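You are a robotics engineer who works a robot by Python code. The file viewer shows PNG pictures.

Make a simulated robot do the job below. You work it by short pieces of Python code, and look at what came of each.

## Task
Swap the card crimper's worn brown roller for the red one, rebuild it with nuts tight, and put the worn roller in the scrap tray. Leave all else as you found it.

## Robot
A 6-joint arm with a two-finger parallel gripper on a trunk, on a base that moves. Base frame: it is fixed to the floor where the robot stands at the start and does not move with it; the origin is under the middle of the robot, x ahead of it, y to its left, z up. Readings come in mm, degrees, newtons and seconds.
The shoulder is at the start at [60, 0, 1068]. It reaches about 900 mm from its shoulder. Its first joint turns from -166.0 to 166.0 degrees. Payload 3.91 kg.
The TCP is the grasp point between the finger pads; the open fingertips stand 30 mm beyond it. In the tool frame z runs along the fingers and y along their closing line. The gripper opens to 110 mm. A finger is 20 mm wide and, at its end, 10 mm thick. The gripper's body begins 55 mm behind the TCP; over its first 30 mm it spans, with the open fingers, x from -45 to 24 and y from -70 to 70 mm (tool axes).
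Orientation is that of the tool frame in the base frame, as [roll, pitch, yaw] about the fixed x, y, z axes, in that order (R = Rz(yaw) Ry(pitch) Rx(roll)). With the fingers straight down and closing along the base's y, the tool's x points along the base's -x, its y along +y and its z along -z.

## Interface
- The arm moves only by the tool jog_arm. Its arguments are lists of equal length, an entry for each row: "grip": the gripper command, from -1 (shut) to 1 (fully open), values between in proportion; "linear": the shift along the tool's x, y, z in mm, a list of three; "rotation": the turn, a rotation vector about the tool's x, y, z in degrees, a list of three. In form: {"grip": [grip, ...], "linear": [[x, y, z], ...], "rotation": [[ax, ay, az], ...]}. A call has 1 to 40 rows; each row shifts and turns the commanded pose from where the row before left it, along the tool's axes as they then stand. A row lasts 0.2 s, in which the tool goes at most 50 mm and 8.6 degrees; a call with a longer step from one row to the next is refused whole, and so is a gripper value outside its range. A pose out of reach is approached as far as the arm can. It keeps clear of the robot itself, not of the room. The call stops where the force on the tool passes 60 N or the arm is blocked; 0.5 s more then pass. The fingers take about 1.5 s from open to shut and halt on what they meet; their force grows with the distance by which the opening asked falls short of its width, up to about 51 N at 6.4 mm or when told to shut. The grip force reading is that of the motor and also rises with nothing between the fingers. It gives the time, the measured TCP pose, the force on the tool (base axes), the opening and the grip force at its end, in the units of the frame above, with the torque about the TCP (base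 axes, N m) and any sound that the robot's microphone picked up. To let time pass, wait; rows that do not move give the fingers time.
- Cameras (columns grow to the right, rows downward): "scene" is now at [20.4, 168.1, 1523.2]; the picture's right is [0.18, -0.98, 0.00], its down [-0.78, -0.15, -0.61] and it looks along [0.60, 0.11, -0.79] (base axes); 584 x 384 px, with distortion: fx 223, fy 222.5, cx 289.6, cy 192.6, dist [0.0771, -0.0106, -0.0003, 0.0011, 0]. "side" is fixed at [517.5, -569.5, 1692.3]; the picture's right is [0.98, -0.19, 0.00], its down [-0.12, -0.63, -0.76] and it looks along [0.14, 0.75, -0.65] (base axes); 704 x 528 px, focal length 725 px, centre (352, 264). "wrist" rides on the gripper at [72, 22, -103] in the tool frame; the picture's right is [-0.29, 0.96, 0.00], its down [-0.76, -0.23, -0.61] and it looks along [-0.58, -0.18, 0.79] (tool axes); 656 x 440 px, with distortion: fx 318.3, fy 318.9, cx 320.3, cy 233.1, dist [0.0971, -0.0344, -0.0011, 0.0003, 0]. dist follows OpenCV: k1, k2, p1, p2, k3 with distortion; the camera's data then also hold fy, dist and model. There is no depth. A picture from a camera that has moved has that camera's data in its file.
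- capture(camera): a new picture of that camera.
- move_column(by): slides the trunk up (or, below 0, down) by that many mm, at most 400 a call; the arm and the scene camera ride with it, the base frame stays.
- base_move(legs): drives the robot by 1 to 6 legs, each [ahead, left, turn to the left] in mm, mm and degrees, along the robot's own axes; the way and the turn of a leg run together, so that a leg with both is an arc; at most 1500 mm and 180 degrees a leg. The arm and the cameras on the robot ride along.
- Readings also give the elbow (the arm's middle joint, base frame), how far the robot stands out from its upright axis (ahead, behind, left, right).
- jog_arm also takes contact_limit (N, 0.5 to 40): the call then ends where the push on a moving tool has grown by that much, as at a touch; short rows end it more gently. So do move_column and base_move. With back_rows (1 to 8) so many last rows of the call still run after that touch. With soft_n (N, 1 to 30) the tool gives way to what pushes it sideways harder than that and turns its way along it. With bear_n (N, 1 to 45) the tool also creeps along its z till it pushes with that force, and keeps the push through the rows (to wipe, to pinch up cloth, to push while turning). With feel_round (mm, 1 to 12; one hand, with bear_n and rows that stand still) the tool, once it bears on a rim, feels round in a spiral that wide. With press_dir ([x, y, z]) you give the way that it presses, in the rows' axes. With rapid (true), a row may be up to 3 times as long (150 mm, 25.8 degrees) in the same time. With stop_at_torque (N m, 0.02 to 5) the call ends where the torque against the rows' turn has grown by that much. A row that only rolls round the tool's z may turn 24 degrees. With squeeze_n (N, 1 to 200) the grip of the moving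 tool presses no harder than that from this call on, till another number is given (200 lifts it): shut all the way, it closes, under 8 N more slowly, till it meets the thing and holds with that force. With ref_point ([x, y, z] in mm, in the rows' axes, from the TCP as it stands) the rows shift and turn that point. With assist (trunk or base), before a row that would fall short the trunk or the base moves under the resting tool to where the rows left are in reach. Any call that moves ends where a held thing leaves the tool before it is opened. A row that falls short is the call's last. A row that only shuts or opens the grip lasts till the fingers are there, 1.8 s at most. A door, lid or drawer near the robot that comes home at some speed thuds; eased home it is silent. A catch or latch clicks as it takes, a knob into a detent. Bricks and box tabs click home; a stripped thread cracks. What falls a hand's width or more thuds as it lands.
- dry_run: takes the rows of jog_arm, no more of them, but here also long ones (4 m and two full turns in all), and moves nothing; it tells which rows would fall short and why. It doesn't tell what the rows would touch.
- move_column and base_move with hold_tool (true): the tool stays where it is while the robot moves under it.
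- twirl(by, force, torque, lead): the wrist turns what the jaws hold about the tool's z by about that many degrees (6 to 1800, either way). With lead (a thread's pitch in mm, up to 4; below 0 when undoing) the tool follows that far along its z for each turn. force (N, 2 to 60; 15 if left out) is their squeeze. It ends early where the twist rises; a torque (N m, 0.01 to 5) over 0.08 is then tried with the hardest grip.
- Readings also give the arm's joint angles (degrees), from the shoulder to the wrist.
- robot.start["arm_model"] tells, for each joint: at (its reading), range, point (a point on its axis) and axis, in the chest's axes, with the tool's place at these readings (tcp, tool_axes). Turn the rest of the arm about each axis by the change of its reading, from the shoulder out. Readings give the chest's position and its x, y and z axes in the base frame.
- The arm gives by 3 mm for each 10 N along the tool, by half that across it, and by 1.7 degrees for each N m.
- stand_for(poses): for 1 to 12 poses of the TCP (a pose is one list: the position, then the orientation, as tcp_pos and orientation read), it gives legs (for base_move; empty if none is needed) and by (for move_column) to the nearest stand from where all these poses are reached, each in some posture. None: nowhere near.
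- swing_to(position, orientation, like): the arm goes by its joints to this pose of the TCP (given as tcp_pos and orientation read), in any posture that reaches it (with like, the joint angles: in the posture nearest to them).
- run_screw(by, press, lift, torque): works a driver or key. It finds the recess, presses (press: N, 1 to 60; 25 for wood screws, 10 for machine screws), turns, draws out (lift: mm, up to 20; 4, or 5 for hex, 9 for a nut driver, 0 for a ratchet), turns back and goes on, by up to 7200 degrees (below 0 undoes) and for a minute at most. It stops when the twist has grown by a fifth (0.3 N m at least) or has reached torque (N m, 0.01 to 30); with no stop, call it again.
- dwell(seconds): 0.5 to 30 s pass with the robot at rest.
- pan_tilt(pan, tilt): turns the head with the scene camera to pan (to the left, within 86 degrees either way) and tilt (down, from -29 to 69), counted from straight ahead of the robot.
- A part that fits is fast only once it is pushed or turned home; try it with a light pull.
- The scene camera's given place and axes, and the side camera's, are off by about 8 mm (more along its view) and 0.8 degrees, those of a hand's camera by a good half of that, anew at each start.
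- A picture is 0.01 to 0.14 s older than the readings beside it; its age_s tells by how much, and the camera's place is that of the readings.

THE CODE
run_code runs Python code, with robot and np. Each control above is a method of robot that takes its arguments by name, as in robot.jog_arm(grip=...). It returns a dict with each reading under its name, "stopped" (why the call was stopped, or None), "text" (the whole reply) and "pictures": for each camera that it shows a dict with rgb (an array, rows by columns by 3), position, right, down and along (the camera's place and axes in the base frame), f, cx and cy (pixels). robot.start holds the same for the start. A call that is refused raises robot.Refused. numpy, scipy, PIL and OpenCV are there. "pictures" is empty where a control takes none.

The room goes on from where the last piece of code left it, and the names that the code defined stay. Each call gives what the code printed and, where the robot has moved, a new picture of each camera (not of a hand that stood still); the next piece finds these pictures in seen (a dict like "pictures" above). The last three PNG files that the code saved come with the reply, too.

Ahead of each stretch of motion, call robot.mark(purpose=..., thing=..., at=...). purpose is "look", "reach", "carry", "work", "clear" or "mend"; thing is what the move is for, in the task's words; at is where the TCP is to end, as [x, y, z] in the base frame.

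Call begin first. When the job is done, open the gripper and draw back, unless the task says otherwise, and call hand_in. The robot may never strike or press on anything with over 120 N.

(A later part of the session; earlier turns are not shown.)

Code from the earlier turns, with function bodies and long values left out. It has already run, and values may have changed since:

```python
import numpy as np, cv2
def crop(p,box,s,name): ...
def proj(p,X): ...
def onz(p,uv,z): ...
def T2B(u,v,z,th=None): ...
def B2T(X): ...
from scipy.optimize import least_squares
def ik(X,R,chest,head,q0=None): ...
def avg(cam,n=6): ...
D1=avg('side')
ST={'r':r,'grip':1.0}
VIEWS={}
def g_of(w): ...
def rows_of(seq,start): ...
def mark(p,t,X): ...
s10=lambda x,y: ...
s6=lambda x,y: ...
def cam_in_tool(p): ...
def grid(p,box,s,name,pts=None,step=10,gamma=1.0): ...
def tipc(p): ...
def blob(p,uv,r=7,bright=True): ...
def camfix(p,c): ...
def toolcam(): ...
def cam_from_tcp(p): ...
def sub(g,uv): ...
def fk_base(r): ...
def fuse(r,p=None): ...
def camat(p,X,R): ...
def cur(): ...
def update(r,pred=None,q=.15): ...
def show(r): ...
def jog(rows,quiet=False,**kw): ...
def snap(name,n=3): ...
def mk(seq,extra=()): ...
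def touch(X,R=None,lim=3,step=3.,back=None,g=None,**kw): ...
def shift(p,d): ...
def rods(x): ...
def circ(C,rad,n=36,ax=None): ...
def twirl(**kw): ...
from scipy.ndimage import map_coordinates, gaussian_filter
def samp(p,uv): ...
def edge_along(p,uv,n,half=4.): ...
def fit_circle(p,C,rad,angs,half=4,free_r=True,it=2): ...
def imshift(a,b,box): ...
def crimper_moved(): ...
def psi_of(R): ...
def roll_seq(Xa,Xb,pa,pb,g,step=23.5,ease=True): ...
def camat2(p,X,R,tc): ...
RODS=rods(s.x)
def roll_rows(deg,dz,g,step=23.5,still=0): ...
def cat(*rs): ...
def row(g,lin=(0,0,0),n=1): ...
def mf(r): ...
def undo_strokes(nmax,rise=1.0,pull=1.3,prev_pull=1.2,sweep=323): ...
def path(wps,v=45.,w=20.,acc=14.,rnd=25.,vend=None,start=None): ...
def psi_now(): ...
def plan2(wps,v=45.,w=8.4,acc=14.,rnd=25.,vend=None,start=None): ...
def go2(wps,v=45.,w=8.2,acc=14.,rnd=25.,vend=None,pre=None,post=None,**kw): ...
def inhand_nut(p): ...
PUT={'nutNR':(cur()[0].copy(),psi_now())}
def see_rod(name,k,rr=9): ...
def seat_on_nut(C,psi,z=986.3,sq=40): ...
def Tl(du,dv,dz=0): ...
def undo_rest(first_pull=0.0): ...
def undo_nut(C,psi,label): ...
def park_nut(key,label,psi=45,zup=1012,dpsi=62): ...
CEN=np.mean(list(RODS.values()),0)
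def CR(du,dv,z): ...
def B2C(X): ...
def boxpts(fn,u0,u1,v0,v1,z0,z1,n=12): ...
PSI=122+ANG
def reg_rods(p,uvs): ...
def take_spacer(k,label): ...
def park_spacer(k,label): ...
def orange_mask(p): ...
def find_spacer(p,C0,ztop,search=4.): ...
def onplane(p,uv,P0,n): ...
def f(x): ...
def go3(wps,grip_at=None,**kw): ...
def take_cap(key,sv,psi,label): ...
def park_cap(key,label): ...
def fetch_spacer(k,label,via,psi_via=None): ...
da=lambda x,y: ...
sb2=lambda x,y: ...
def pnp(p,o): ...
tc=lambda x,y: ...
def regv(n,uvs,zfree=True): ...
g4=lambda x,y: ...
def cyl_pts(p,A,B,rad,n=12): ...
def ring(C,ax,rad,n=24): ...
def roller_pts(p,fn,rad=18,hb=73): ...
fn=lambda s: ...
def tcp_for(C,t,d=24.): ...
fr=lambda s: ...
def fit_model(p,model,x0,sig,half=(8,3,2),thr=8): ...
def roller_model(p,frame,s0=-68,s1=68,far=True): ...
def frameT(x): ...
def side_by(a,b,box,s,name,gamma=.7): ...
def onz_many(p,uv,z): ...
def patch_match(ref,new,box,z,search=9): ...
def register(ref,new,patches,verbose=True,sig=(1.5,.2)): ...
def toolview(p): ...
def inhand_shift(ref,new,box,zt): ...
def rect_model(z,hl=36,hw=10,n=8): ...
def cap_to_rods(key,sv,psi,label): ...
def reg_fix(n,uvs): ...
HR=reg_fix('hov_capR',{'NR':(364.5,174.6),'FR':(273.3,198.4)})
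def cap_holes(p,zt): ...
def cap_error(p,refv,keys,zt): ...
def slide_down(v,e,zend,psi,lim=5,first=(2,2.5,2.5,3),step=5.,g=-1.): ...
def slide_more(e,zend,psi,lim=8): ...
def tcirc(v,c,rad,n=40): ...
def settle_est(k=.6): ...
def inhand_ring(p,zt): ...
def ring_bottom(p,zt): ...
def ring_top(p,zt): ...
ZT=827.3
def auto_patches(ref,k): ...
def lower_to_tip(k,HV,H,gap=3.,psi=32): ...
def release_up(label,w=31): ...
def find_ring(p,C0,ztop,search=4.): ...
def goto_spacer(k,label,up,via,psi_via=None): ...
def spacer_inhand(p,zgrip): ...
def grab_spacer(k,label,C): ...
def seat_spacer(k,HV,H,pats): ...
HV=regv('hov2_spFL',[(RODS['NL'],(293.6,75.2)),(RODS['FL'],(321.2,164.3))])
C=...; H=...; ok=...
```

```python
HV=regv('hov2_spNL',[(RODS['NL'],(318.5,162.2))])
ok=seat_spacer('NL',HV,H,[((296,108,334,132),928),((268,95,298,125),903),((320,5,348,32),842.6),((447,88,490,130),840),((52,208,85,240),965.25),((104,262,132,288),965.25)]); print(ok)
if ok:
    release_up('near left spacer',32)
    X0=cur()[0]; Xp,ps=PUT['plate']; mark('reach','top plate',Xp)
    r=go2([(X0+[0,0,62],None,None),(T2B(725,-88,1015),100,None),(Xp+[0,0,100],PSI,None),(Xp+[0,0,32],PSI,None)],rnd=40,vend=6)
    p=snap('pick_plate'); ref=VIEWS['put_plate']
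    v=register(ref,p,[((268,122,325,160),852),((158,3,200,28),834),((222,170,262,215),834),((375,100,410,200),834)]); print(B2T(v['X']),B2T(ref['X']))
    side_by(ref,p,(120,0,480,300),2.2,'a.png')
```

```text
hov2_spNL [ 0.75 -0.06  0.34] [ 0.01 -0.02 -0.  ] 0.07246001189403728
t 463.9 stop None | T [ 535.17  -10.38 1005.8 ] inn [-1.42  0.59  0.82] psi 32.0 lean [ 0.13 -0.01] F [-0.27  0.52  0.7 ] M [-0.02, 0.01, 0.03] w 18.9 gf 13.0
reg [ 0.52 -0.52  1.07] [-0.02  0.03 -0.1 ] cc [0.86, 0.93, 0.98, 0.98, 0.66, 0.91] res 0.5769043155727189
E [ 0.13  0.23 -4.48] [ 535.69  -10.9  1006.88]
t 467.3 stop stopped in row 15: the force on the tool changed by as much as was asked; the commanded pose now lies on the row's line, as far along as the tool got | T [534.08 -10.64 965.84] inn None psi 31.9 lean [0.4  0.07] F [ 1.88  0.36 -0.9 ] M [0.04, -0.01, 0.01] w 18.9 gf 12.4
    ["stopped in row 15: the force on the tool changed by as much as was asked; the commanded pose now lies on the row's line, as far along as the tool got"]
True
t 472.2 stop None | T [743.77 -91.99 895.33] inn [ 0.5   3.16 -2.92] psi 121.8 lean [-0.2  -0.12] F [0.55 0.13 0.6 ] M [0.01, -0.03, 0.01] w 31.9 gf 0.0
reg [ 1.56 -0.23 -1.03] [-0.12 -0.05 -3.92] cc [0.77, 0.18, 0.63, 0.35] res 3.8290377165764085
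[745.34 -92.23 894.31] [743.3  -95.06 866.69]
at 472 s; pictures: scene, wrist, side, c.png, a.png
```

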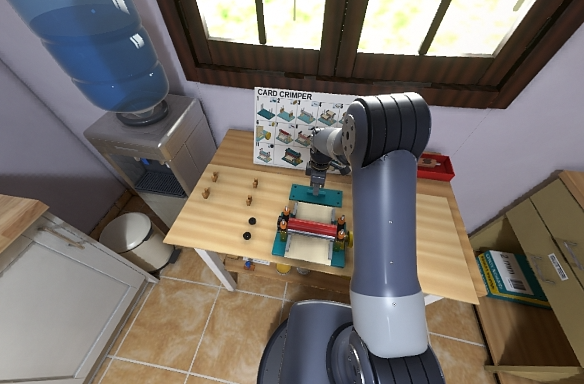

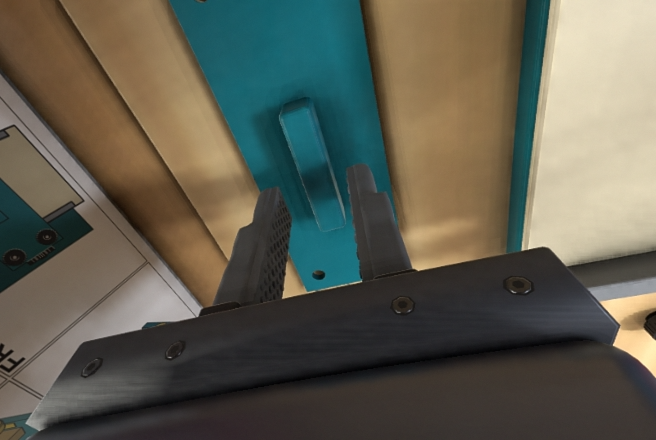

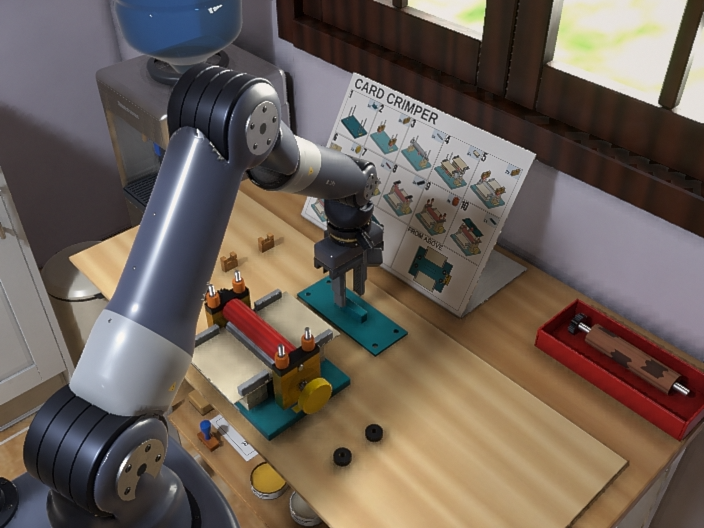

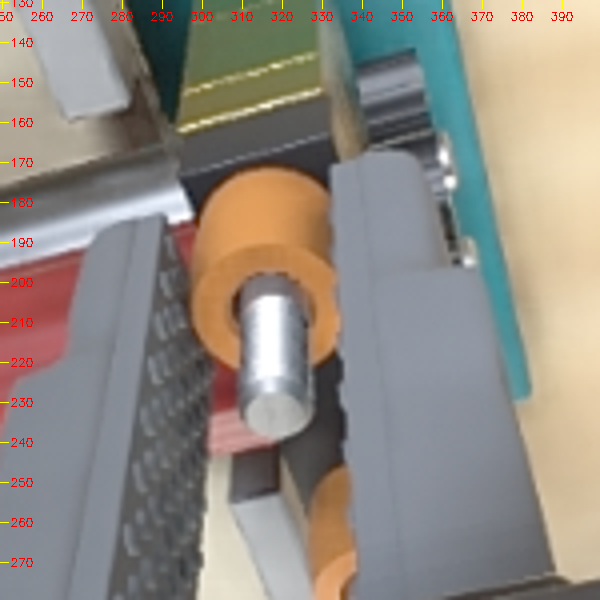

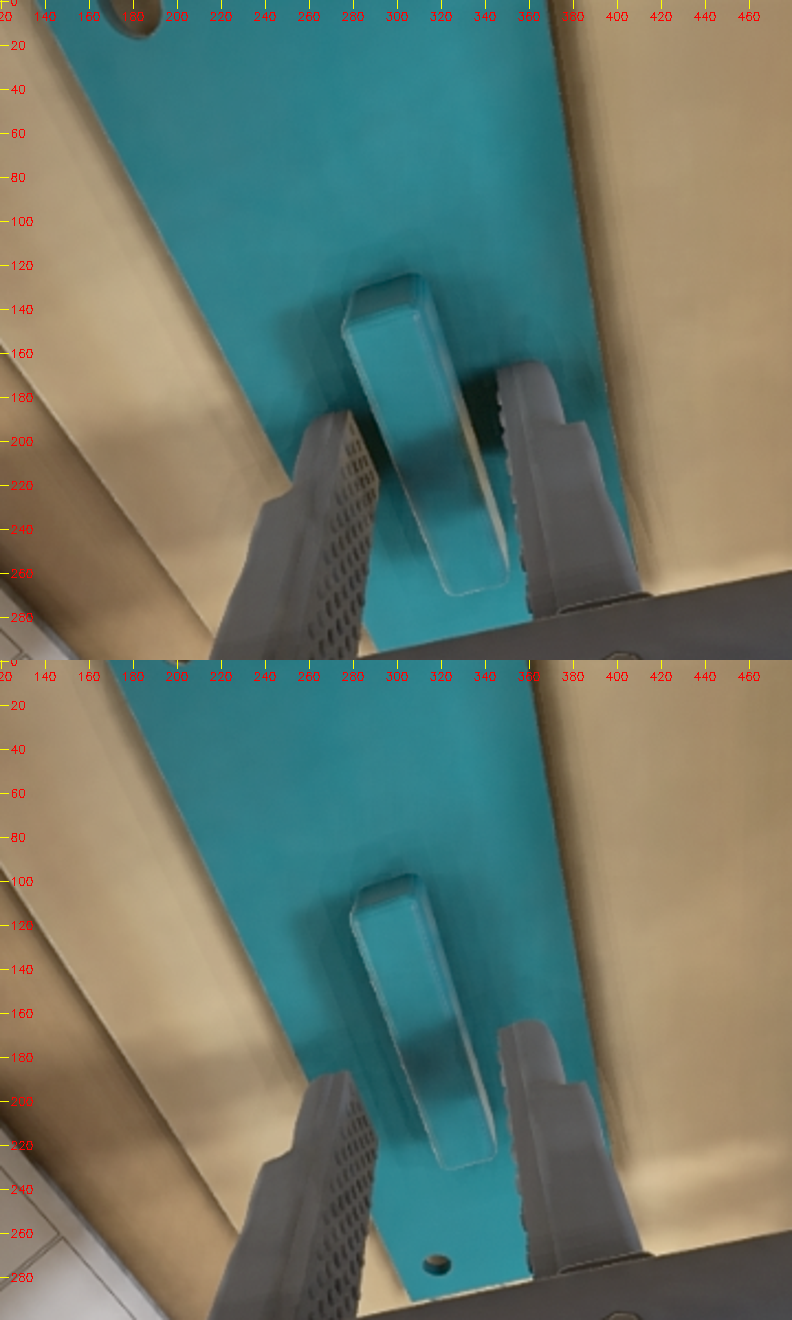

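```python
offs=[]
for b in[(270,135,322,162),(315,250,354,276)]:
    X,uv,cc,s_=patch_match(ref,p,b,852.5); o=onz(p,uv,852.5)-X; offs.append(o); print(B2T(o),cc)
o=np.mean(offs,0); ST['est']=(cur()[0]-o,cur()[1]); settle_est(.5)
X=ref['X']+[0,0,.3]; mark('reach','top plate',X)
r=go2([(X,PSI,None)],v=12,acc=6,vend=3)
p=snap('pick_plate1')
for b in[(270,135,322,162),(315,250,354,276),(160,2,198,24)]: print(inhand_shift(ref,p,b,14.5 if b[1]>50 else 32.5))
side_by(ref,p,(120,0,480,300),2.2,'a.png')
```

```text
[ 0.69 -0.27  0.  ] 0.9138832092285156
[ 0.51 -0.86  0.  ] 0.8522752523422241
t 473.5 stop None | T [743.28 -95.04 867.07] inn [-0.05  0.04  0.15] psi 121.8 lean [-0.13 -0.06] F [0.31 0.87 1.  ] M [-0.02, 0.0, 0.01] w 31.9 gf 0.1
(array([ 0.63, -0.63,  0.  ]), 0.9474697709083557)
(array([ 0.64, -0.57,  0.  ]), 0.9127881526947021)
(array([ 0.73, -0.66,  0.  ]), 0.9798200130462646)
at 473 s; pictures: scene, wrist, side, a.png
```

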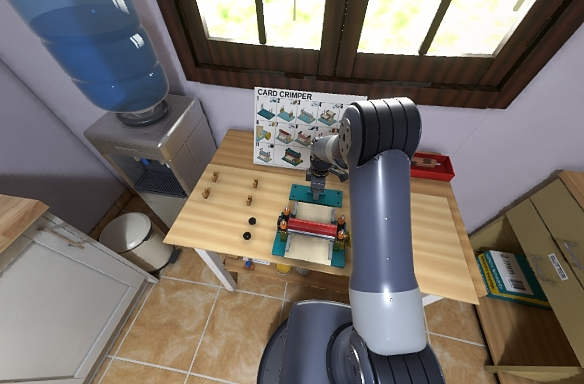

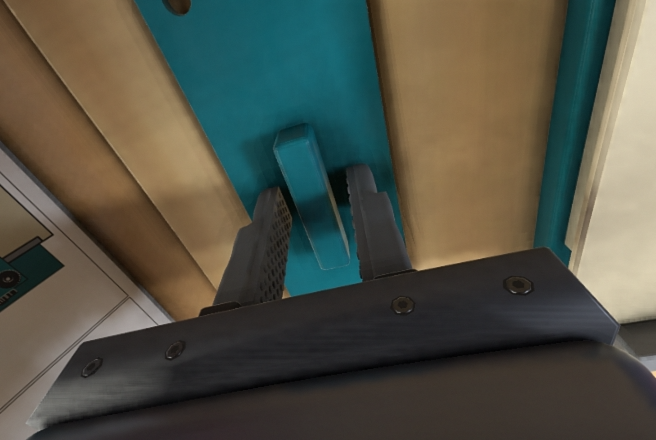

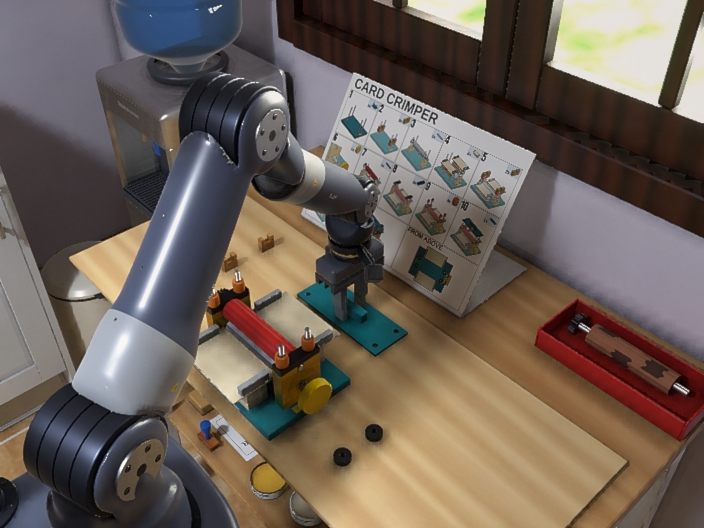

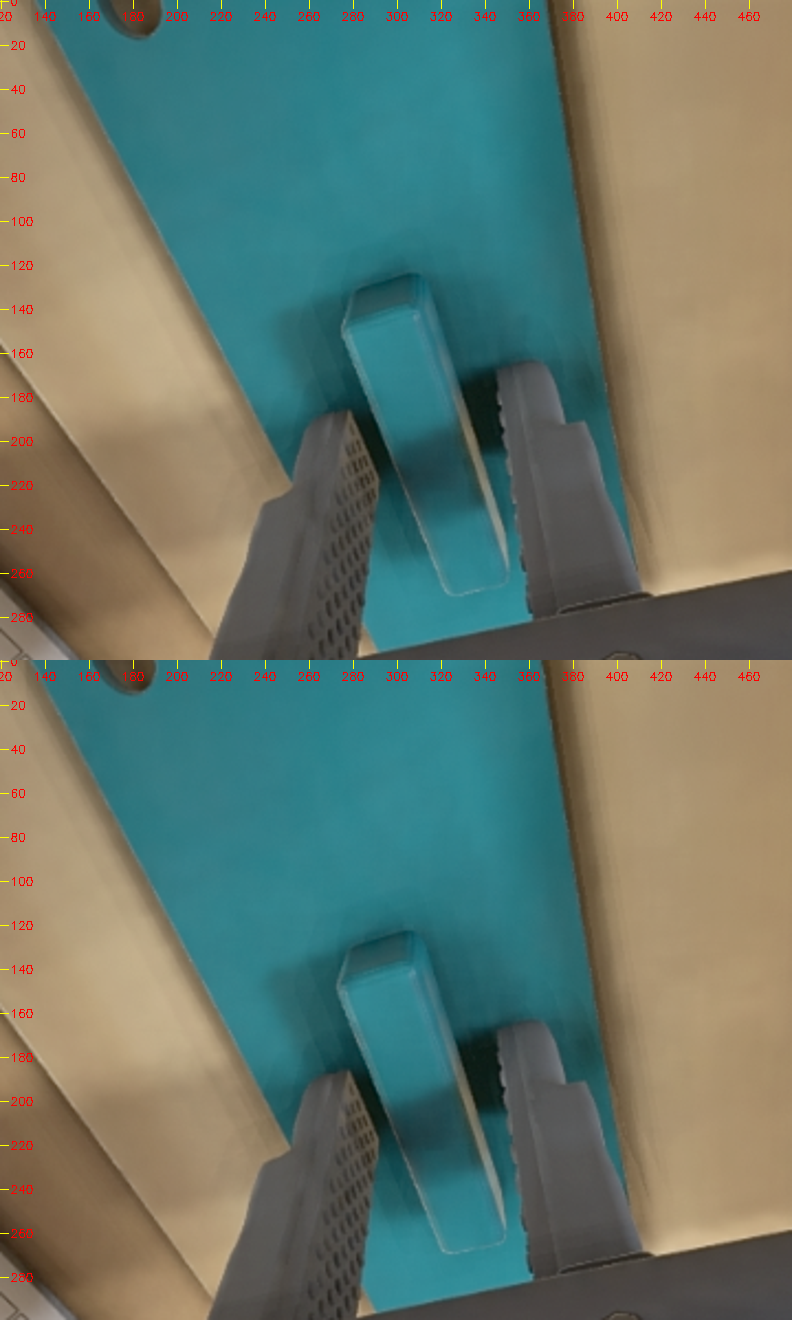

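```python
r=jog(cat(row(g_of(26),(1.0,-.6,0)),row(-1.),row(-1.,n=2)),squeeze_n=30); p=snap('hold2_plate')
if not r['stopped'] and 13<r['width']<18:
    X0=cur()[0]; Xn=np.r_[CEN[:2],1011.]; mark('carry','top plate',np.r_[CEN[:2],985.3])
    r=go2([(X0+[0,0,165],None,None),(Xn+[0,0,32],PSI,None),(Xn,PSI,None)],rnd=40,acc=10,vend=4)
    p=snap('hov2_plate'); ref=VIEWS['plate_up']
    IH=[inhand_shift(ref,p,b,zt) for b,zt in[((270,118,322,162),18),((160,2,198,24),32.5),((222,150,250,200),32.5),((380,90,405,170),32.5)]]; print(IH)
    PATP=[((124,58,165,92),895),((232,220,252,250),903),((425,168,475,205),897),((404,183,432,212),903),((462,5,520,48),300)]
    v=register(ref,p,PATP[:4]); print(B2T(v['X']-ref['X']),psi_of(v['R'])-psi_of(ref['R']))
    side_by(ref,p,(110,0,490,270),2.4,'a.png')
```

```text
t 475.0 stop None | T [743.74 -96.15 866.83] inn [-0.33 -0.28 -0.59] psi 121.8 lean [-0.18  0.1 ] F [0.75 0.83 0.3 ] M [-0.12, 0.06, -0.02] w 15.7 gf 30.1
    ['mean force: [0.22, 0.41, 0.15]']
t 478.1 stop None | T [ 559.73  -97.07 1011.21] inn [ 0.61 -1.76  0.26] psi 121.9 lean [-0.    0.27] F [-0.29  0.3  -2.3 ] M [0.04, -0.02, -0.02] w 15.7 gf 30.2
[(array([-1.27,  0.14,  0.  ]), 0.9413179755210876), (array([-1.51, -0.07,  0.  ]), 0.6343572735786438), (array([0.41, 0.19, 0.  ]), 0.9958670735359192), (array([-0.51, -0.1 ,  0.  ]), 0.991722822189331)]
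reg [ 1.3  -0.07  0.14] [-0.16 -0.04 -0.06] cc [0.69, 0.78, 0.97, 0.99] res 1.1465672427254958
[ 2.36 -0.88  4.22] 0.03370019417508274
at 478 s; pictures: scene, wrist, side, a.png
```

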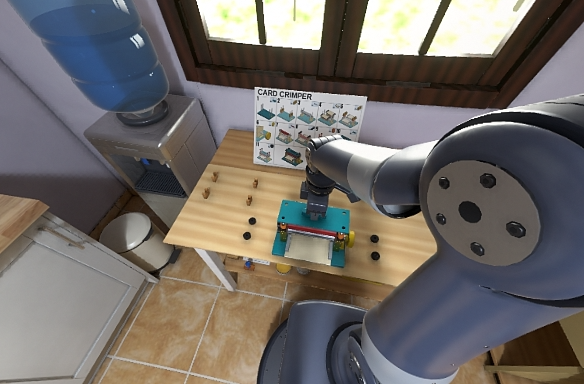

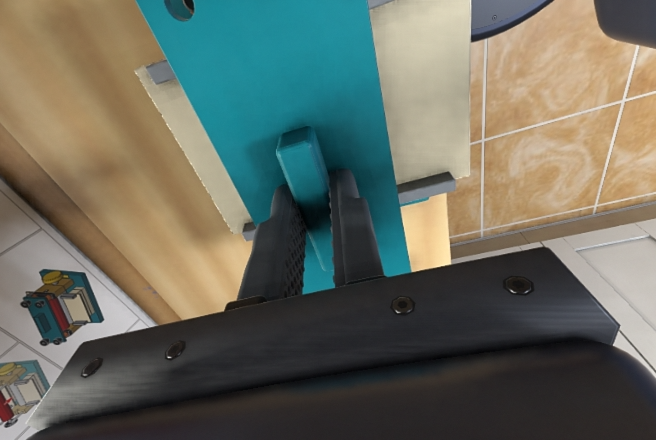

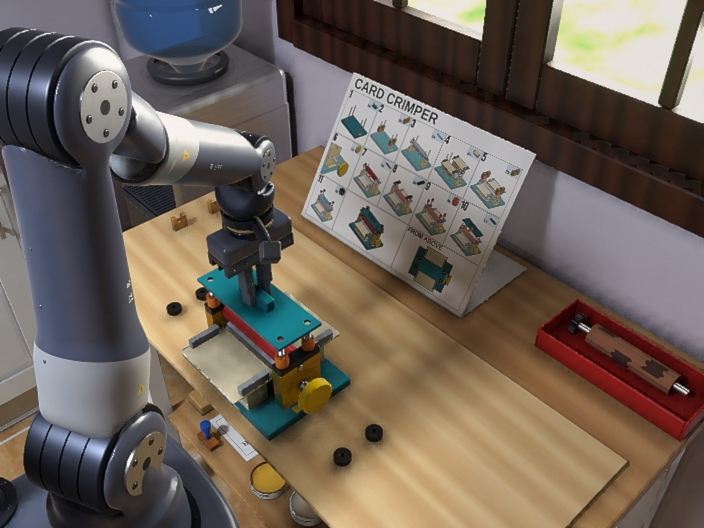

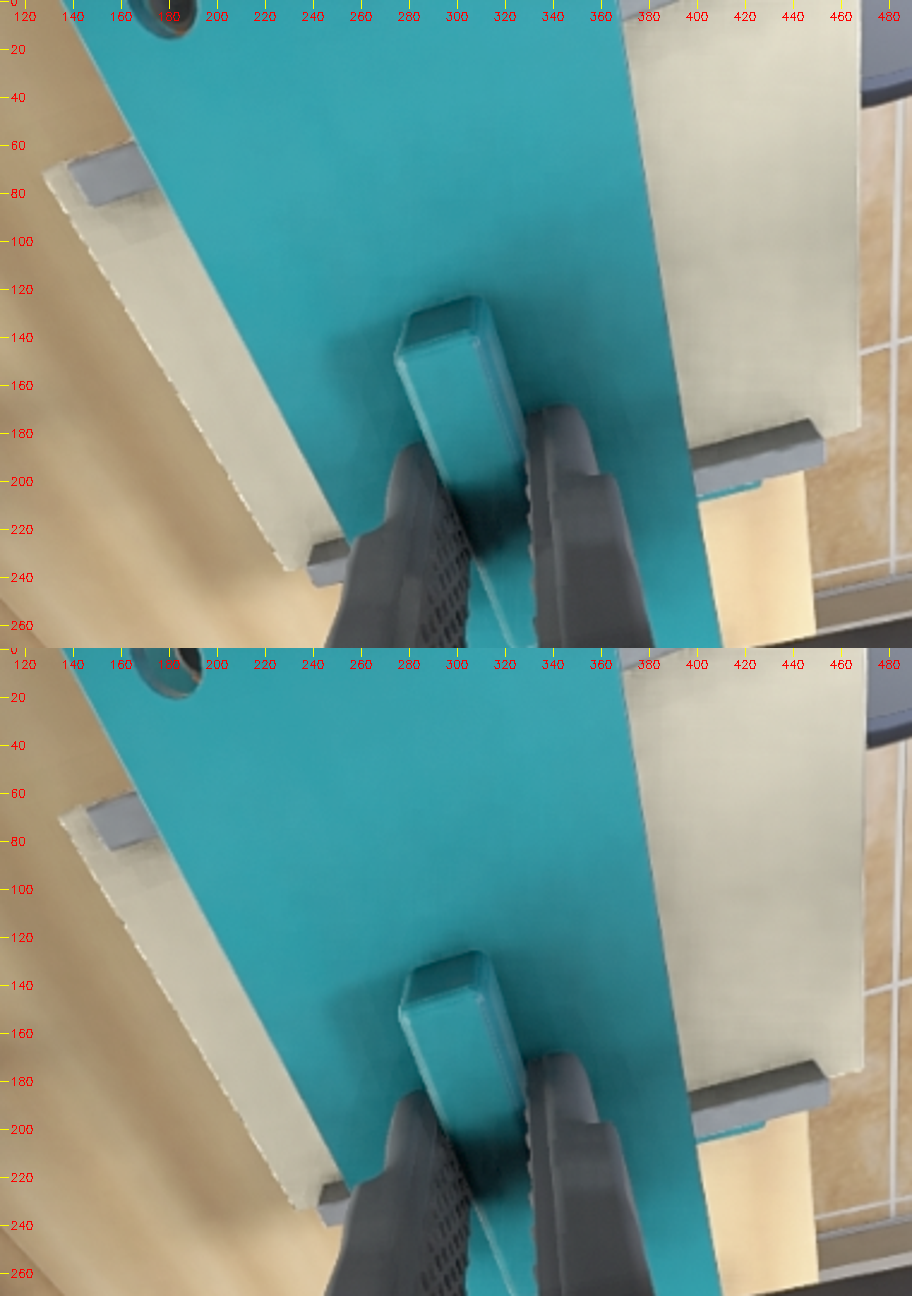

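```python
def plate_inhand(p,zt):
    tv=toolview(p)
    def m(x):
        a=np.radians(x[1]); e1=np.array([np.cos(a),np.sin(a),0]);e2=np.array([-np.sin(a),np.cos(a),0]); A=[];B=[]
        for s_,ts in((1,np.linspace(15,78,14)),(-1,np.linspace(-38,62,20))):
            for t in ts: A.append(np.array([0,x[0],-zt])+t*e1+s_*x[2]*e2);B.append(A[-1]+.5*e1)
        return np.array(A),np.array(B)
    x,e,n,q=fit_model(tv,m,[0,0,38],np.array([2,1,2.]),half=(4,2,1.5))
    # hole arc
    C=np.array([85.,24+x[0],-zt]); rad=4.75; P3=[]
    for it in range(3):
        P3=[]
        for a in np.radians(np.arange(110,250,7)):
            e_=np.array([np.cos(a),np.sin(a),0]); u=proj(tv,[C+rad*e_,C+(rad+1)*e_]); 
            if u[0][1]<3: continue
            nn=u[1]-u[0]; nn/=np.linalg.norm(nn); t=np.arange(-6,6,.25); c=samp(tv,u[0]+t[:,None]*nn); teal=(c[:,1]+c[:,2])/2-c[:,0]; th=.7*teal[-4:].mean()
            i=np.max(np.nonzero(teal<th)[0]) if (teal<th).any() else None
            if i is not None: P3.append(onz(tv,u[0]+(t[i])*nn,-zt))
        P3=np.array(P3); s=least_squares(lambda y:np.r_[np.linalg.norm(P3[:,:2]-y[:2],axis=1)-y[2],(y[2]-4.75)*.5],[C[0],C[1],rad],loss='soft_l1',f_scale=.1); C[:2]=s.x[:2]; rad=s.x[2]
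    return dict(y=-x[0],yaw=x[1],hw=x[2],e=e,hole=(round(C[0],2),round(-C[1],2),round(rad,2)))
for n in('plate_up','plate_down','hov2_plate'): print(n,plate_inhand(VIEWS[n],32.3))
pg=VIEWS['plate_grip']
g1r=reg_fix('g1',{'FL':(321.8,275.3)}); print('g1',B2T(g1r['X']),B2T(VIEWS['g1']['X']))
PP=[((122,58,150,90),893),((140,60,165,90),903),((222,222,244,242),893),((425,168,458,202),900),((452,160,476,190),893),((404,183,432,205),903)]
for n,q in(('grip',pg),('now',p),('g1',g1r),('capR',HR)):
    v=register(ref,q,PP); print(n,'ref frame offset',B2T(v['X']-q['X']),'tool',B2T(v['X']),psi_of(v['R']))
grid(pg,(145,0,205,30),16,'a.png',None,5,gamma=.6)
```

```text
plate_up {'y': np.float64(0.16922136442933625), 'yaw': np.float64(-0.0617632548404513), 'hw': np.float64(37.58908119797554), 'e': 0.1112871997068609, 'hole': (np.float64(84.79), np.float64(-23.7), np.float64(4.93))}
plate_down {'y': np.float64(0.1287788332465513), 'yaw': np.float64(-0.015194577241968137), 'hw': np.float64(37.66068246193113), 'e': 0.0767596389615871, 'hole': (np.float64(85.08), np.float64(-23.67), np.float64(5.21))}
hov2_plate {'y': np.float64(0.1670609206848383), 'yaw': np.float64(-0.05722758015684452), 'hw': np.float64(37.49322013375331), 'e': 0.042058637342857946, 'hole': (np.float64(83.52), np.float64(-23.74), np.float64(5.02))}
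g1 [ 559.91  -96.67 1030.  ] [ 559.89  -96.85 1030.  ]
reg [ 0.76 -0.14  0.41] [-0.17 -0.01  0.2 ] cc [0.82, 0.74, 0.92, 0.89, 0.51, 0.75] res 8.702866444314168
grip ref frame offset [ 0.76 -0.14  0.41] tool [559.79 -96.25 985.55] 121.97114420413033
reg [ 1.02 -0.36  0.11] [ 0.1  -0.12 -0.12] cc [0.86, 0.65, 0.94, 0.98, 0.93, 0.99] res 0.648742676255921
now ref frame offset [ 1.02 -0.36  0.11] tool [ 560.75  -97.43 1011.32] 121.75003341392488
reg [ 1.57 -1.07 -0.07] [-0.05  0.07 -0.02] cc [0.75, 0.67, 0.54, 0.95, 0.81, 0.9] res 1.3192502113819273
g1 ref frame offset [ 1.57 -1.07 -0.07] tool [ 561.48  -97.74 1029.93] 121.44348380944392
reg [ 2.12 -0.94 -0.72] [-0.01 -0.07 -0.05] cc [0.52, 0.27, 0.39, 0.36, 0.19, 0.65] res 0.04503662280365006
capR ref frame offset [ 2.12 -0.94 -0.72] tool [ 561.53 -180.4  1001.69] 121.83682435042674
at 478 s; pictures: a.png
```

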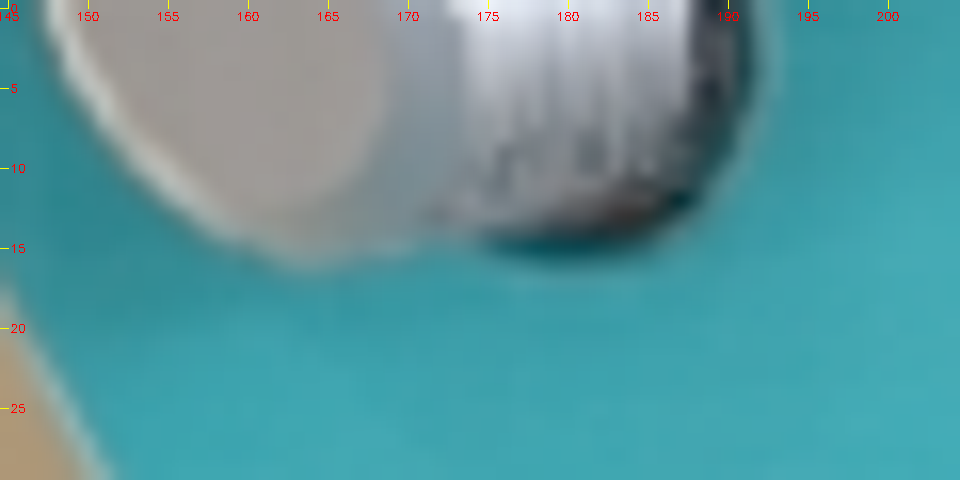

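```python
tv=toolview(pg); zt=985.4-965.25
arc=np.array([(168.7,0),(168.7,4),(167.8,8),(165.5,11),(162.5,12.4),(159,11.6),(155,8.6),(151.5,4),(149.7,0)])
P3=onz_many(tv,arc,-zt); s=least_squares(lambda y:np.linalg.norm(P3[:,:2]-y[:2],axis=1)-y[2],[85,24,3.1]); print('rod in tool',s.x[0],-s.x[1],s.x[2],s.fun)
vg=register(ref,pg,[PP[i] for i in(0,1,2,3)]); print(B2T(vg['X']),psi_of(vg['R']))
# direct: seated picture -> now
PG=[((92,68,135,108),895),((215,232,240,260),893),((440,180,492,222),897),((405,195,440,225),903)]
vn=register(pg,p,PG); print(B2T(vn['X']-pg['X']),psi_of(vn['R'])-psi_of(pg['R']))
grid(pg,(60,0,520,280),2.4,'a.png',None,20)
# rail heights from two views
for b in PG:
    for z in(885,890,895,900,905):
        X,uv,cc,s_=patch_match(pg,ref,b[0],z); print(b[0],z,round(cc,2),s_,end=' | ')
    print()
```

```text
rod in tool 84.8480439996551 -25.042931908597662 2.8275583197584138 [ 0.12 -0.07 -0.1  -0.04  0.1   0.08 -0.03 -0.05  0.  ]
reg [0.99 0.02 0.55] [-0.23  0.06  0.12] cc [0.82, 0.75, 0.92, 0.91] res 0.3865925443702168
[560.02 -96.09 985.68] 121.89349556330377
reg [ 0.81 -0.19 -0.35] [ 0.12  0.03 -0.27] cc [0.8, 0.85, 0.79, 0.72] res 7.045317934870127
[ 1.51 -1.15 25.73] -0.17889872216771607
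(92, 68, 135, 108) 885 0.82 [-0.87  0.19] | (92, 68, 135, 108) 890 0.82 [-1.21  0.49] | (92, 68, 135, 108) 895 0.81 [-1.81  0.51] | (92, 68, 135, 108) 900 0.82 [-2.16  0.88] | (92, 68, 135, 108) 905 0.82 [-2.77  0.97] | 
(215, 232, 240, 260) 885 0.91 [-0.43 -0.86] | (215, 232, 240, 260) 890 0.9 [-0.61 -0.45] | (215, 232, 240, 260) 895 0.92 [-0.74 -0.03] | (215, 232, 240, 260) 900 0.91 [-0.85  0.32] | (215, 232, 240, 260) 905 0.92 [-0.99  0.83] | 
(440, 180, 492, 222) 885 0.79 [-1.1  -0.79] | (440, 180, 492, 222) 890 0.78 [-0.93 -0.39] | (440, 180, 492, 222) 895 0.79 [-0.61 -0.07] | (440, 180, 492, 222) 900 0.79 [-0.3   0.28] | (440, 180, 492, 222) 905 0.79 [-0.06  0.72] | 
(405, 195, 440, 225) 885 0.73 [ 1.97 -0.99] | (405, 195, 440, 225) 890 0.73 [ 8.   -2.71] | (405, 195, 440, 225) 895 0.73 [ 9.   -2.63] | (405, 195, 440, 225) 900 0.73 [2.44 0.11] | (405, 195, 440, 225) 905 0.73 [ 9.   -1.78] |
at 478 s; pictures: a.png
```

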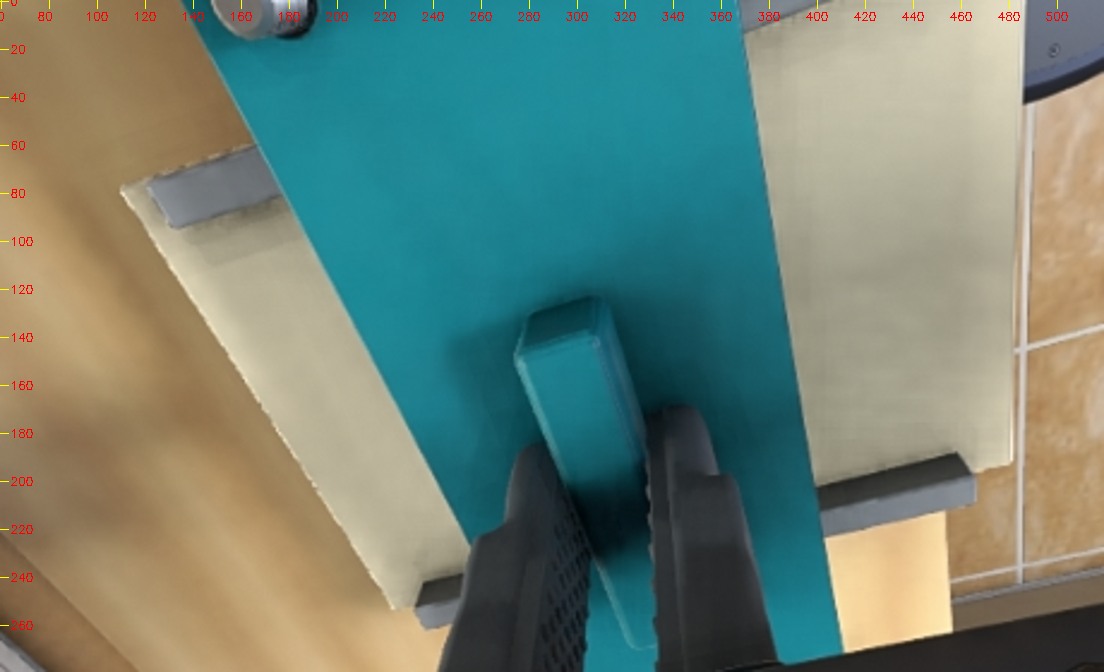

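```python
def plate_err(p):
    a=register(pg,p,PG[:3],verbose=False); b=register(ref,p,[PP[i] for i in(0,2,3,4,5)],verbose=False); g=register(ref,pg,[PP[i] for i in(0,1,2,3)],verbose=False)
    d1=B2T(a['X']-pg['X']); d2=B2T(b['X']-g['X']); y=(psi_of(a['R'])-psi_of(pg['R']),psi_of(b['R'])-psi_of(g['R']))
    e=np.array([1.0,-1.35,0])-(d1+d2)/2; print('rel',d1,d2,'yaw',y,'need',e); return e
e=plate_err(p)
r=jog(cat(row(-1.,Tl(-.1,-.6,-2)),row(-1.,Tl(0,0,-2.2)),row(-1.)),contact_limit=5)
p=snap('hov3_plate'); e=plate_err(p)
```

```text
rel [ 1.22 -1.32 25.68] [ 1.05 -1.39 25.81] yaw (np.float64(-0.13073069798562642), np.float64(-0.0782013495328755)) need [ -0.13   0.   -25.75]
t 479.2 stop None | T [ 559.39  -97.45 1006.54] inn [-0.49  0.46 -0.96] psi 121.9 lean [0.   0.33] F [-0.06  0.28 -2.1 ] M [0.0, -0.02, -0.01] w 15.7 gf 29.8
rel [ 0.58 -1.72 20.82] [ 0.26 -1.69 20.82] yaw (np.float64(-0.1286503929899112), np.float64(-0.16631976386193514)) need [  0.58   0.36 -20.82]
at 479 s; pictures: scene, wrist, side
```

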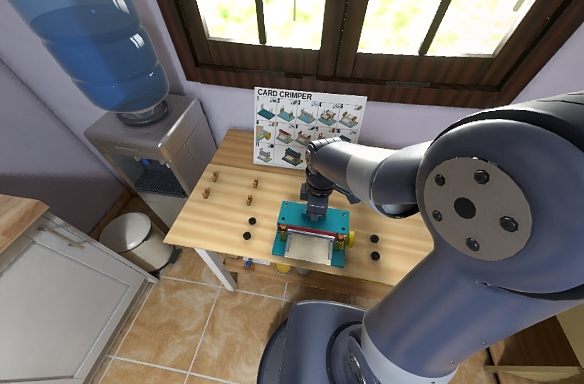

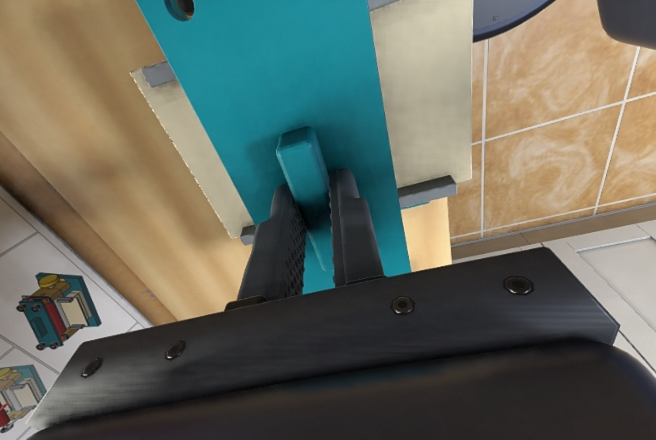

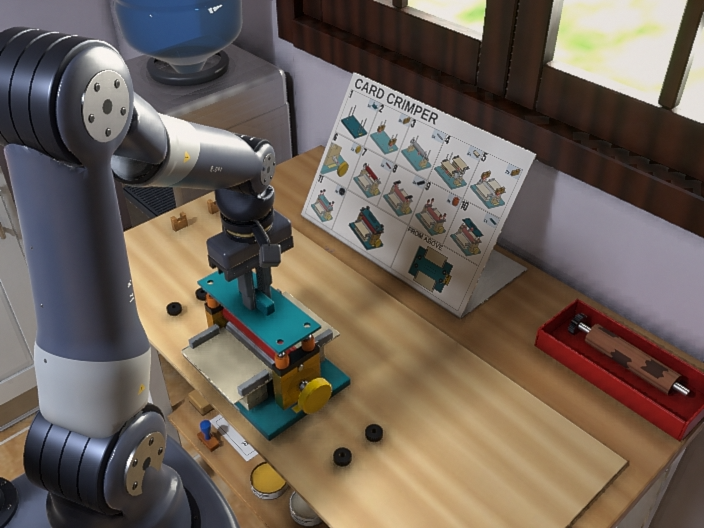

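```python
rows=cat(row(-1.,Tl(.45,.3,0)),row(-1.,(0,0,1.2)),row(-1.,(0,0,1.6)),row(-1.,(0,0,2.2),n=2),row(-1.,(0,0,3),n=4),row(-1.,(0,0,2),n=3)); rows['rotation'][0]=[0.,0.,-.1]
r=jog(rows,contact_limit=8)
p=snap('seat_plate'); side_by(pg,p,(110,0,490,270),2.4,'a.png'); e=plate_err(p)
d=avg('side',4); crop(d,(190,260,350,400),7,'b.png')
```

```text
t 482.4 stop stopped in row 12: the force on the tool changed by as much as was asked; the commanded pose now lies on the row's line, as far along as the tool got | T [559.87 -97.09 985.47] inn None psi 121.8 lean [-0.03  0.19] F [-1.24  0.66 -1.8 ] M [0.0, 0.04, -0.04] w 15.7 gf 30.1
    ["stopped in row 12: the force on the tool changed by as much as was asked; the commanded pose now lies on the row's line, as far along as the tool got"]
rel [ 1.07 -1.41  1.41] [ 1.65 -0.92 -0.03] yaw (np.float64(0.02290455965018623), np.float64(-0.19230503757239603)) need [-0.36 -0.18 -0.69]
at 482 s; pictures: scene, wrist, side, a.png, b.png
```

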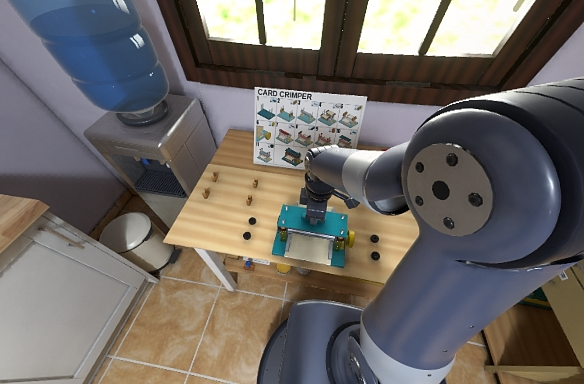

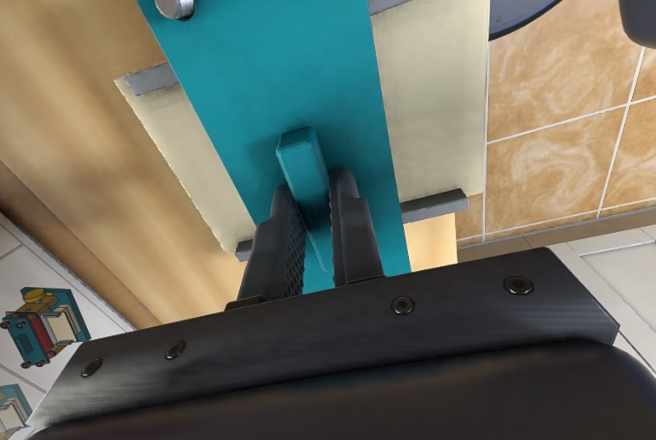

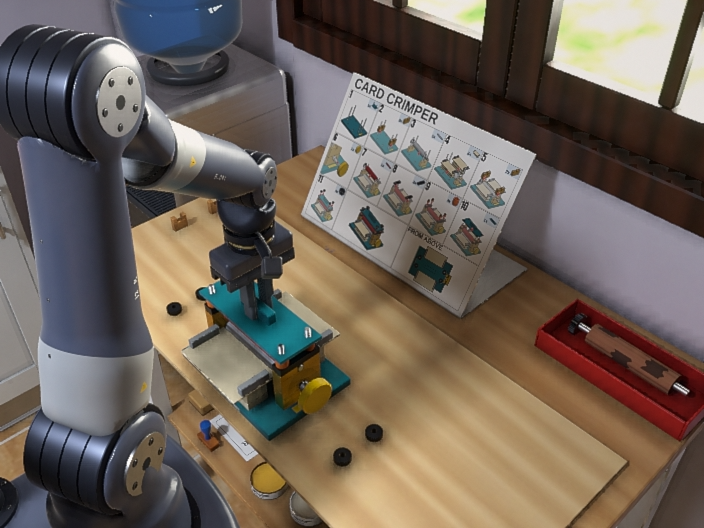

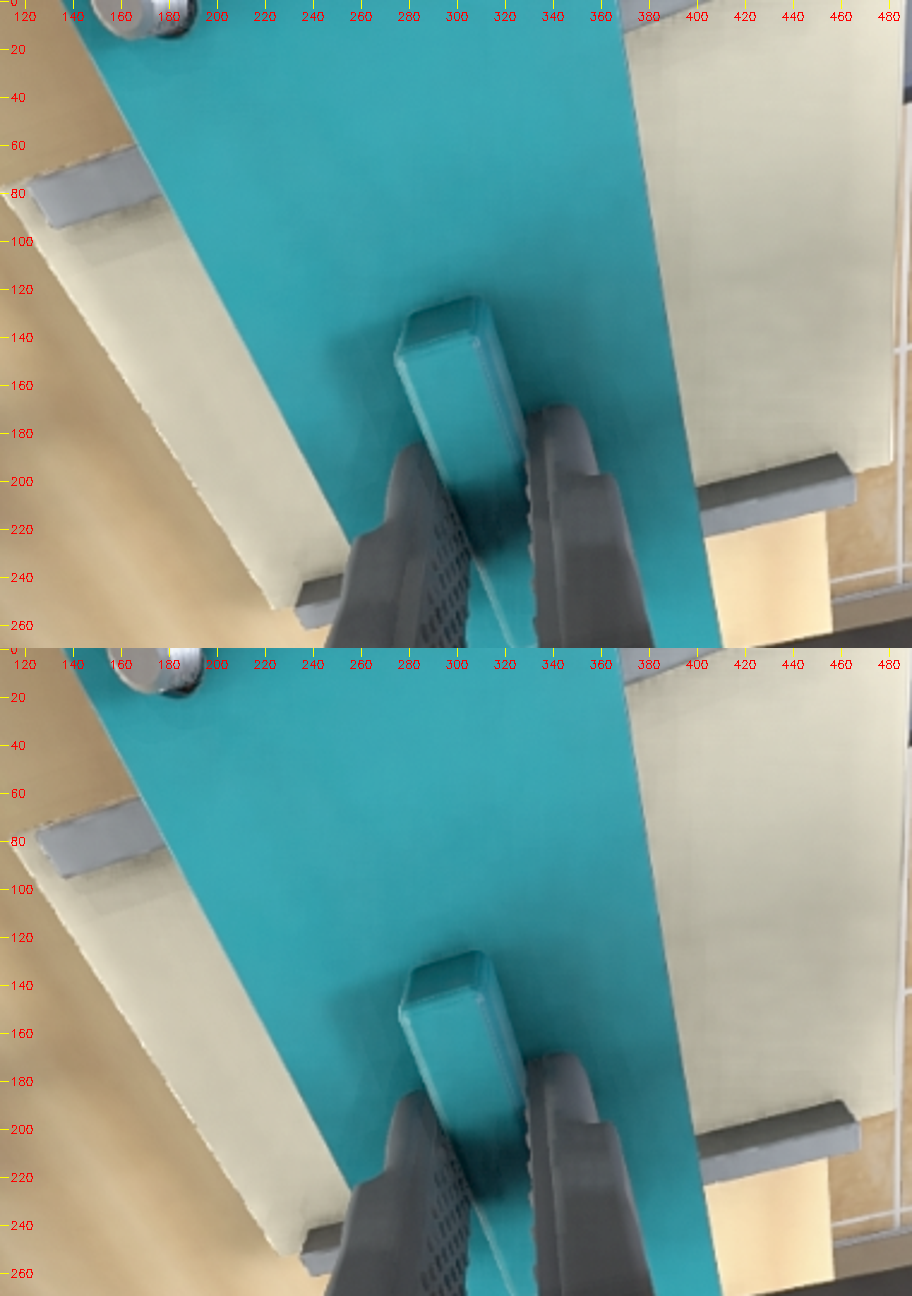

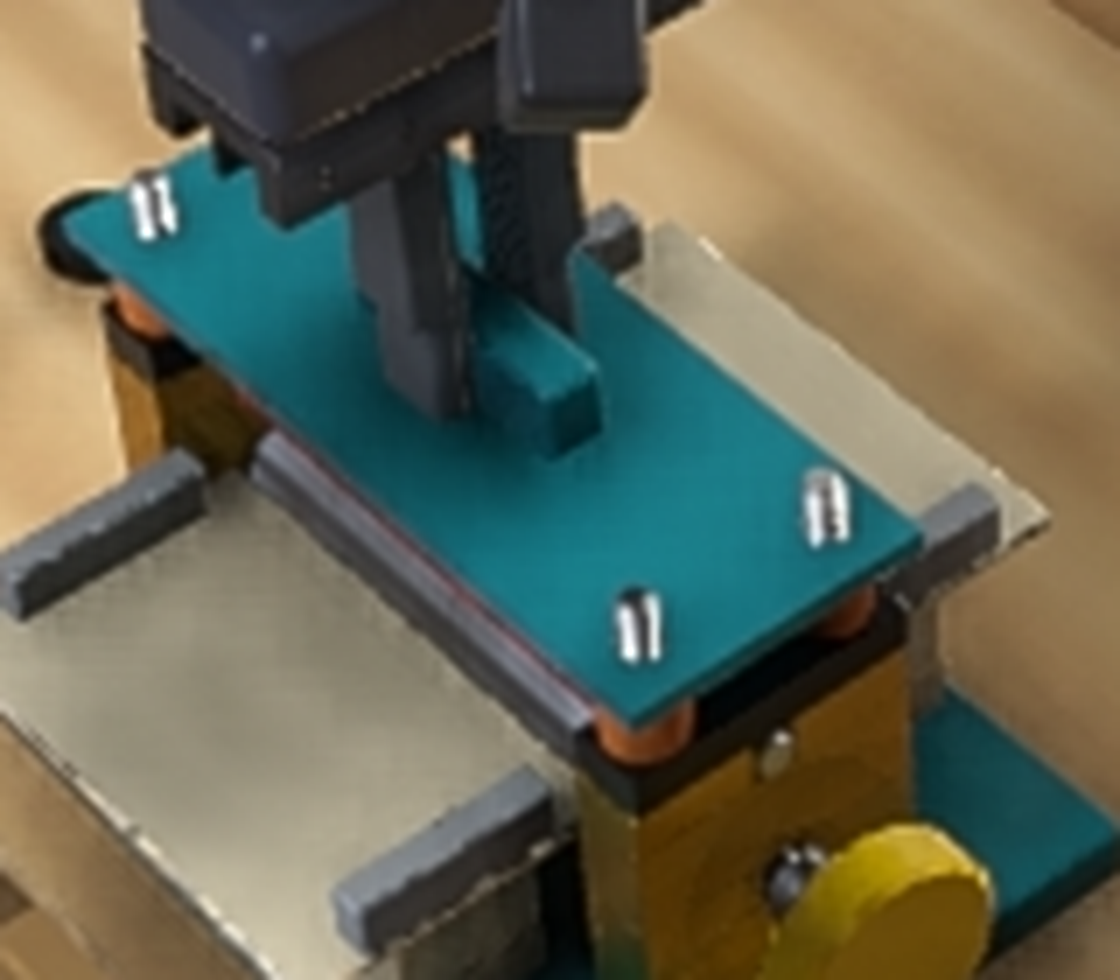

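```python
ZN=ZT+13.
def find_nut(p,C0,ztop,search=5.):
    g=gaussian_filter(p['rgb'].astype(float),(.7,.7,0)); m=np.clip((g[:,:,0]-g[:,:,2])/(g.sum(2)+30)*8,0,1)   # wood is warm, nut is neutral
    C0=np.r_[C0[:2],ztop]; d=C0-p['position']; an=np.arctan2(d[1],d[0])+np.radians(np.arange(-85,86,10)); E=np.c_[np.cos(an),np.sin(an),0*an]; best=None
    for du in np.arange(-search,search+.1,.5):
        for dv in np.arange(-search,search+.1,.5):
            C=C0+[du,dv,0]; s_=map_coordinates(m,proj(p,C+14.2*E).T[::-1],order=1).sum()-map_coordinates(m,proj(p,C+11.6*E).T[::-1],order=1).sum()
            if best is None or s_>best[0]: best=(s_,C)
    C,rad,e=fit_circle(p,best[1],12.75,np.arange(-80,81,5),half=2.5); return C,rad,e,best[0]
def goto_nut(k,label,up,via,psi,psi_via=None):
    X0=cur()[0]; Xp,ps=PUT['nut'+k]; mark('reach',label,Xp)
    r=go2([(X0+[0,0,up],None,None),(via,psi_via,None),(Xp+[0,0,90],psi,None),(Xp+[0,0,26],psi,None)],rnd=35,vend=6)
    p=snap('pick_nut'+k); C,rad,e,sc_=find_nut(p,Xp,ZN); print('nut',B2T(C),B2T(Xp),rad,e,sc_)
    grid(p,(240,110,400,250),4,'b.png',proj(p,circ(C,12.75)),gamma=.6)
    return C,(abs(rad-12.75)<.6 and e<.25 and sc_>4 and 33<r['width']<45)
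r=release_up('top plate',38); d=avg('side',4); print('plate vs start, px',imshift(D1,d,(272,352,296,366)),imshift(D1,d,(196,286,204,298)))
C,ok=goto_nut('NR','near right nut',35,T2B(540,-285,1012),135,130); print(ok)
```

```text
Traceback (most recent call last):
  File "code97", line 17, in <module>
    r=release_up('top plate',38); d=avg('side',4); print('plate vs start, px',imshift(D1,d,(272,352,296,366)),imshift(D1,d,(196,286,204,298)))
                                                                                                              ~~~~~~~^^^^^^^^^^^^^^^^^^^^^^^^
  File "code17", line 4, in imshift
    cc,Wm=cv2.findTransformECC(A,B,np.eye(2,3,dtype=np.float32),cv2.MOTION_TRANSLATION,(3,100,1e-6),None,3); return Wm[:,2],round(cc,3)
          ~~~~~~~~~~~~~~~~~~~~^^^^^^^^^^^^^^^^^^^^^^^^^^^^^^^^^^^^^^^^^^^^^^^^^^^^^^^^^^^^^^^^^^^^^^^^^^^^^
cv2.error: OpenCV(4.12.0) /io/opencv/modules/video/src/ecc.cpp:589: error: (-7:Iterations do not converge) The algorithm stopped before its convergence. The correlation is going to be minimized. Images may be uncorrelated or non-overlapped in function 'findTransformECC'
at 483 s; pictures: scene, wrist, side
```

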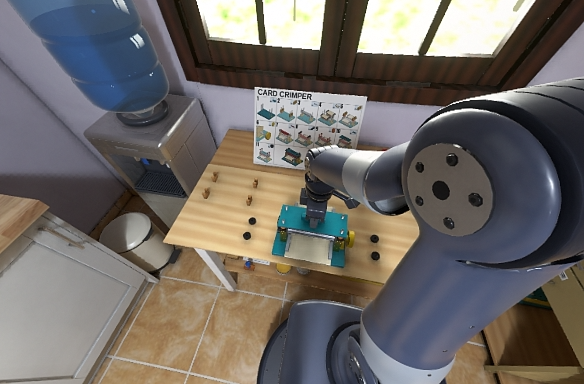

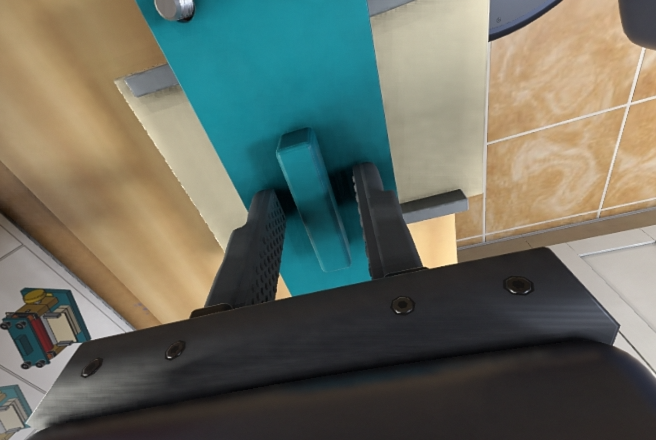

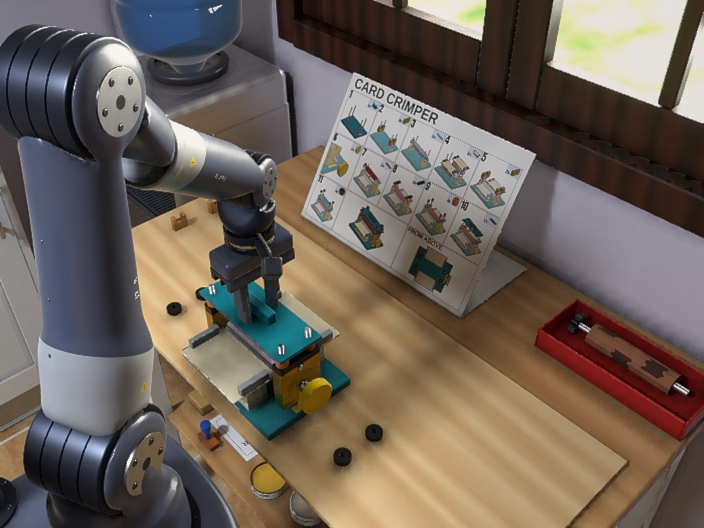

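```python
print(cur()); print(psi_now()); print(PUT); print(RODS)
```

```text
(array([526.26, 214.11, 985.28]), Rotation.from_matrix(array([[ 0.53, -0.85, -0.  ],
                            [-0.85, -0.53,  0.  ],
                            [-0.  ,  0.  , -1.  ]])))
121.79770212736226
{'nutNR': (array([615.22,  25.1 , 861.5 ]), np.float64(45.07355365444509)), 'nutFR': (array([667.04,  56.7 , 862.37]), np.float64(45.35131050696228)), 'nutFL': (array([435.4 , 407.43, 863.36]), np.float64(60.294097088740806)), 'nutNL': (array([384.7 , 375.83, 863.22]), np.float64(79.95027298233853)), 'plate': (array([680.76, 313.18, 866.26]), np.float64(121.81248609166225)), 'spFR': (array([696.86,   8.83, 865.36]), np.float64(32.07488910000926)), 'spNR': (array([646.51, -23.41, 866.5 ]), np.float64(31.834881800788644)), 'capR': (array([737.05, 113.15, 861.4 ]), np.float64(121.77547068979047)), 'spFL': (array([405.53, 456.93, 866.98]), np.float64(32.04095367140494)), 'spNL': (array([354.69, 423.84, 863.97]), np.float64(32.12473421232414)), 'capL': (array([545.15, 428.99, 860.94]), np.float64(-57.82298425134604))}
{'NR': array([549.24, 130.39, 965.25]), 'FR': array([590.1 , 155.72, 965.25]), 'NL': array([459.71, 274.83, 965.25]), 'FL': array([500.57, 300.16, 965.25])}
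at 483 s; pictures: none, as the robot has not moved
```

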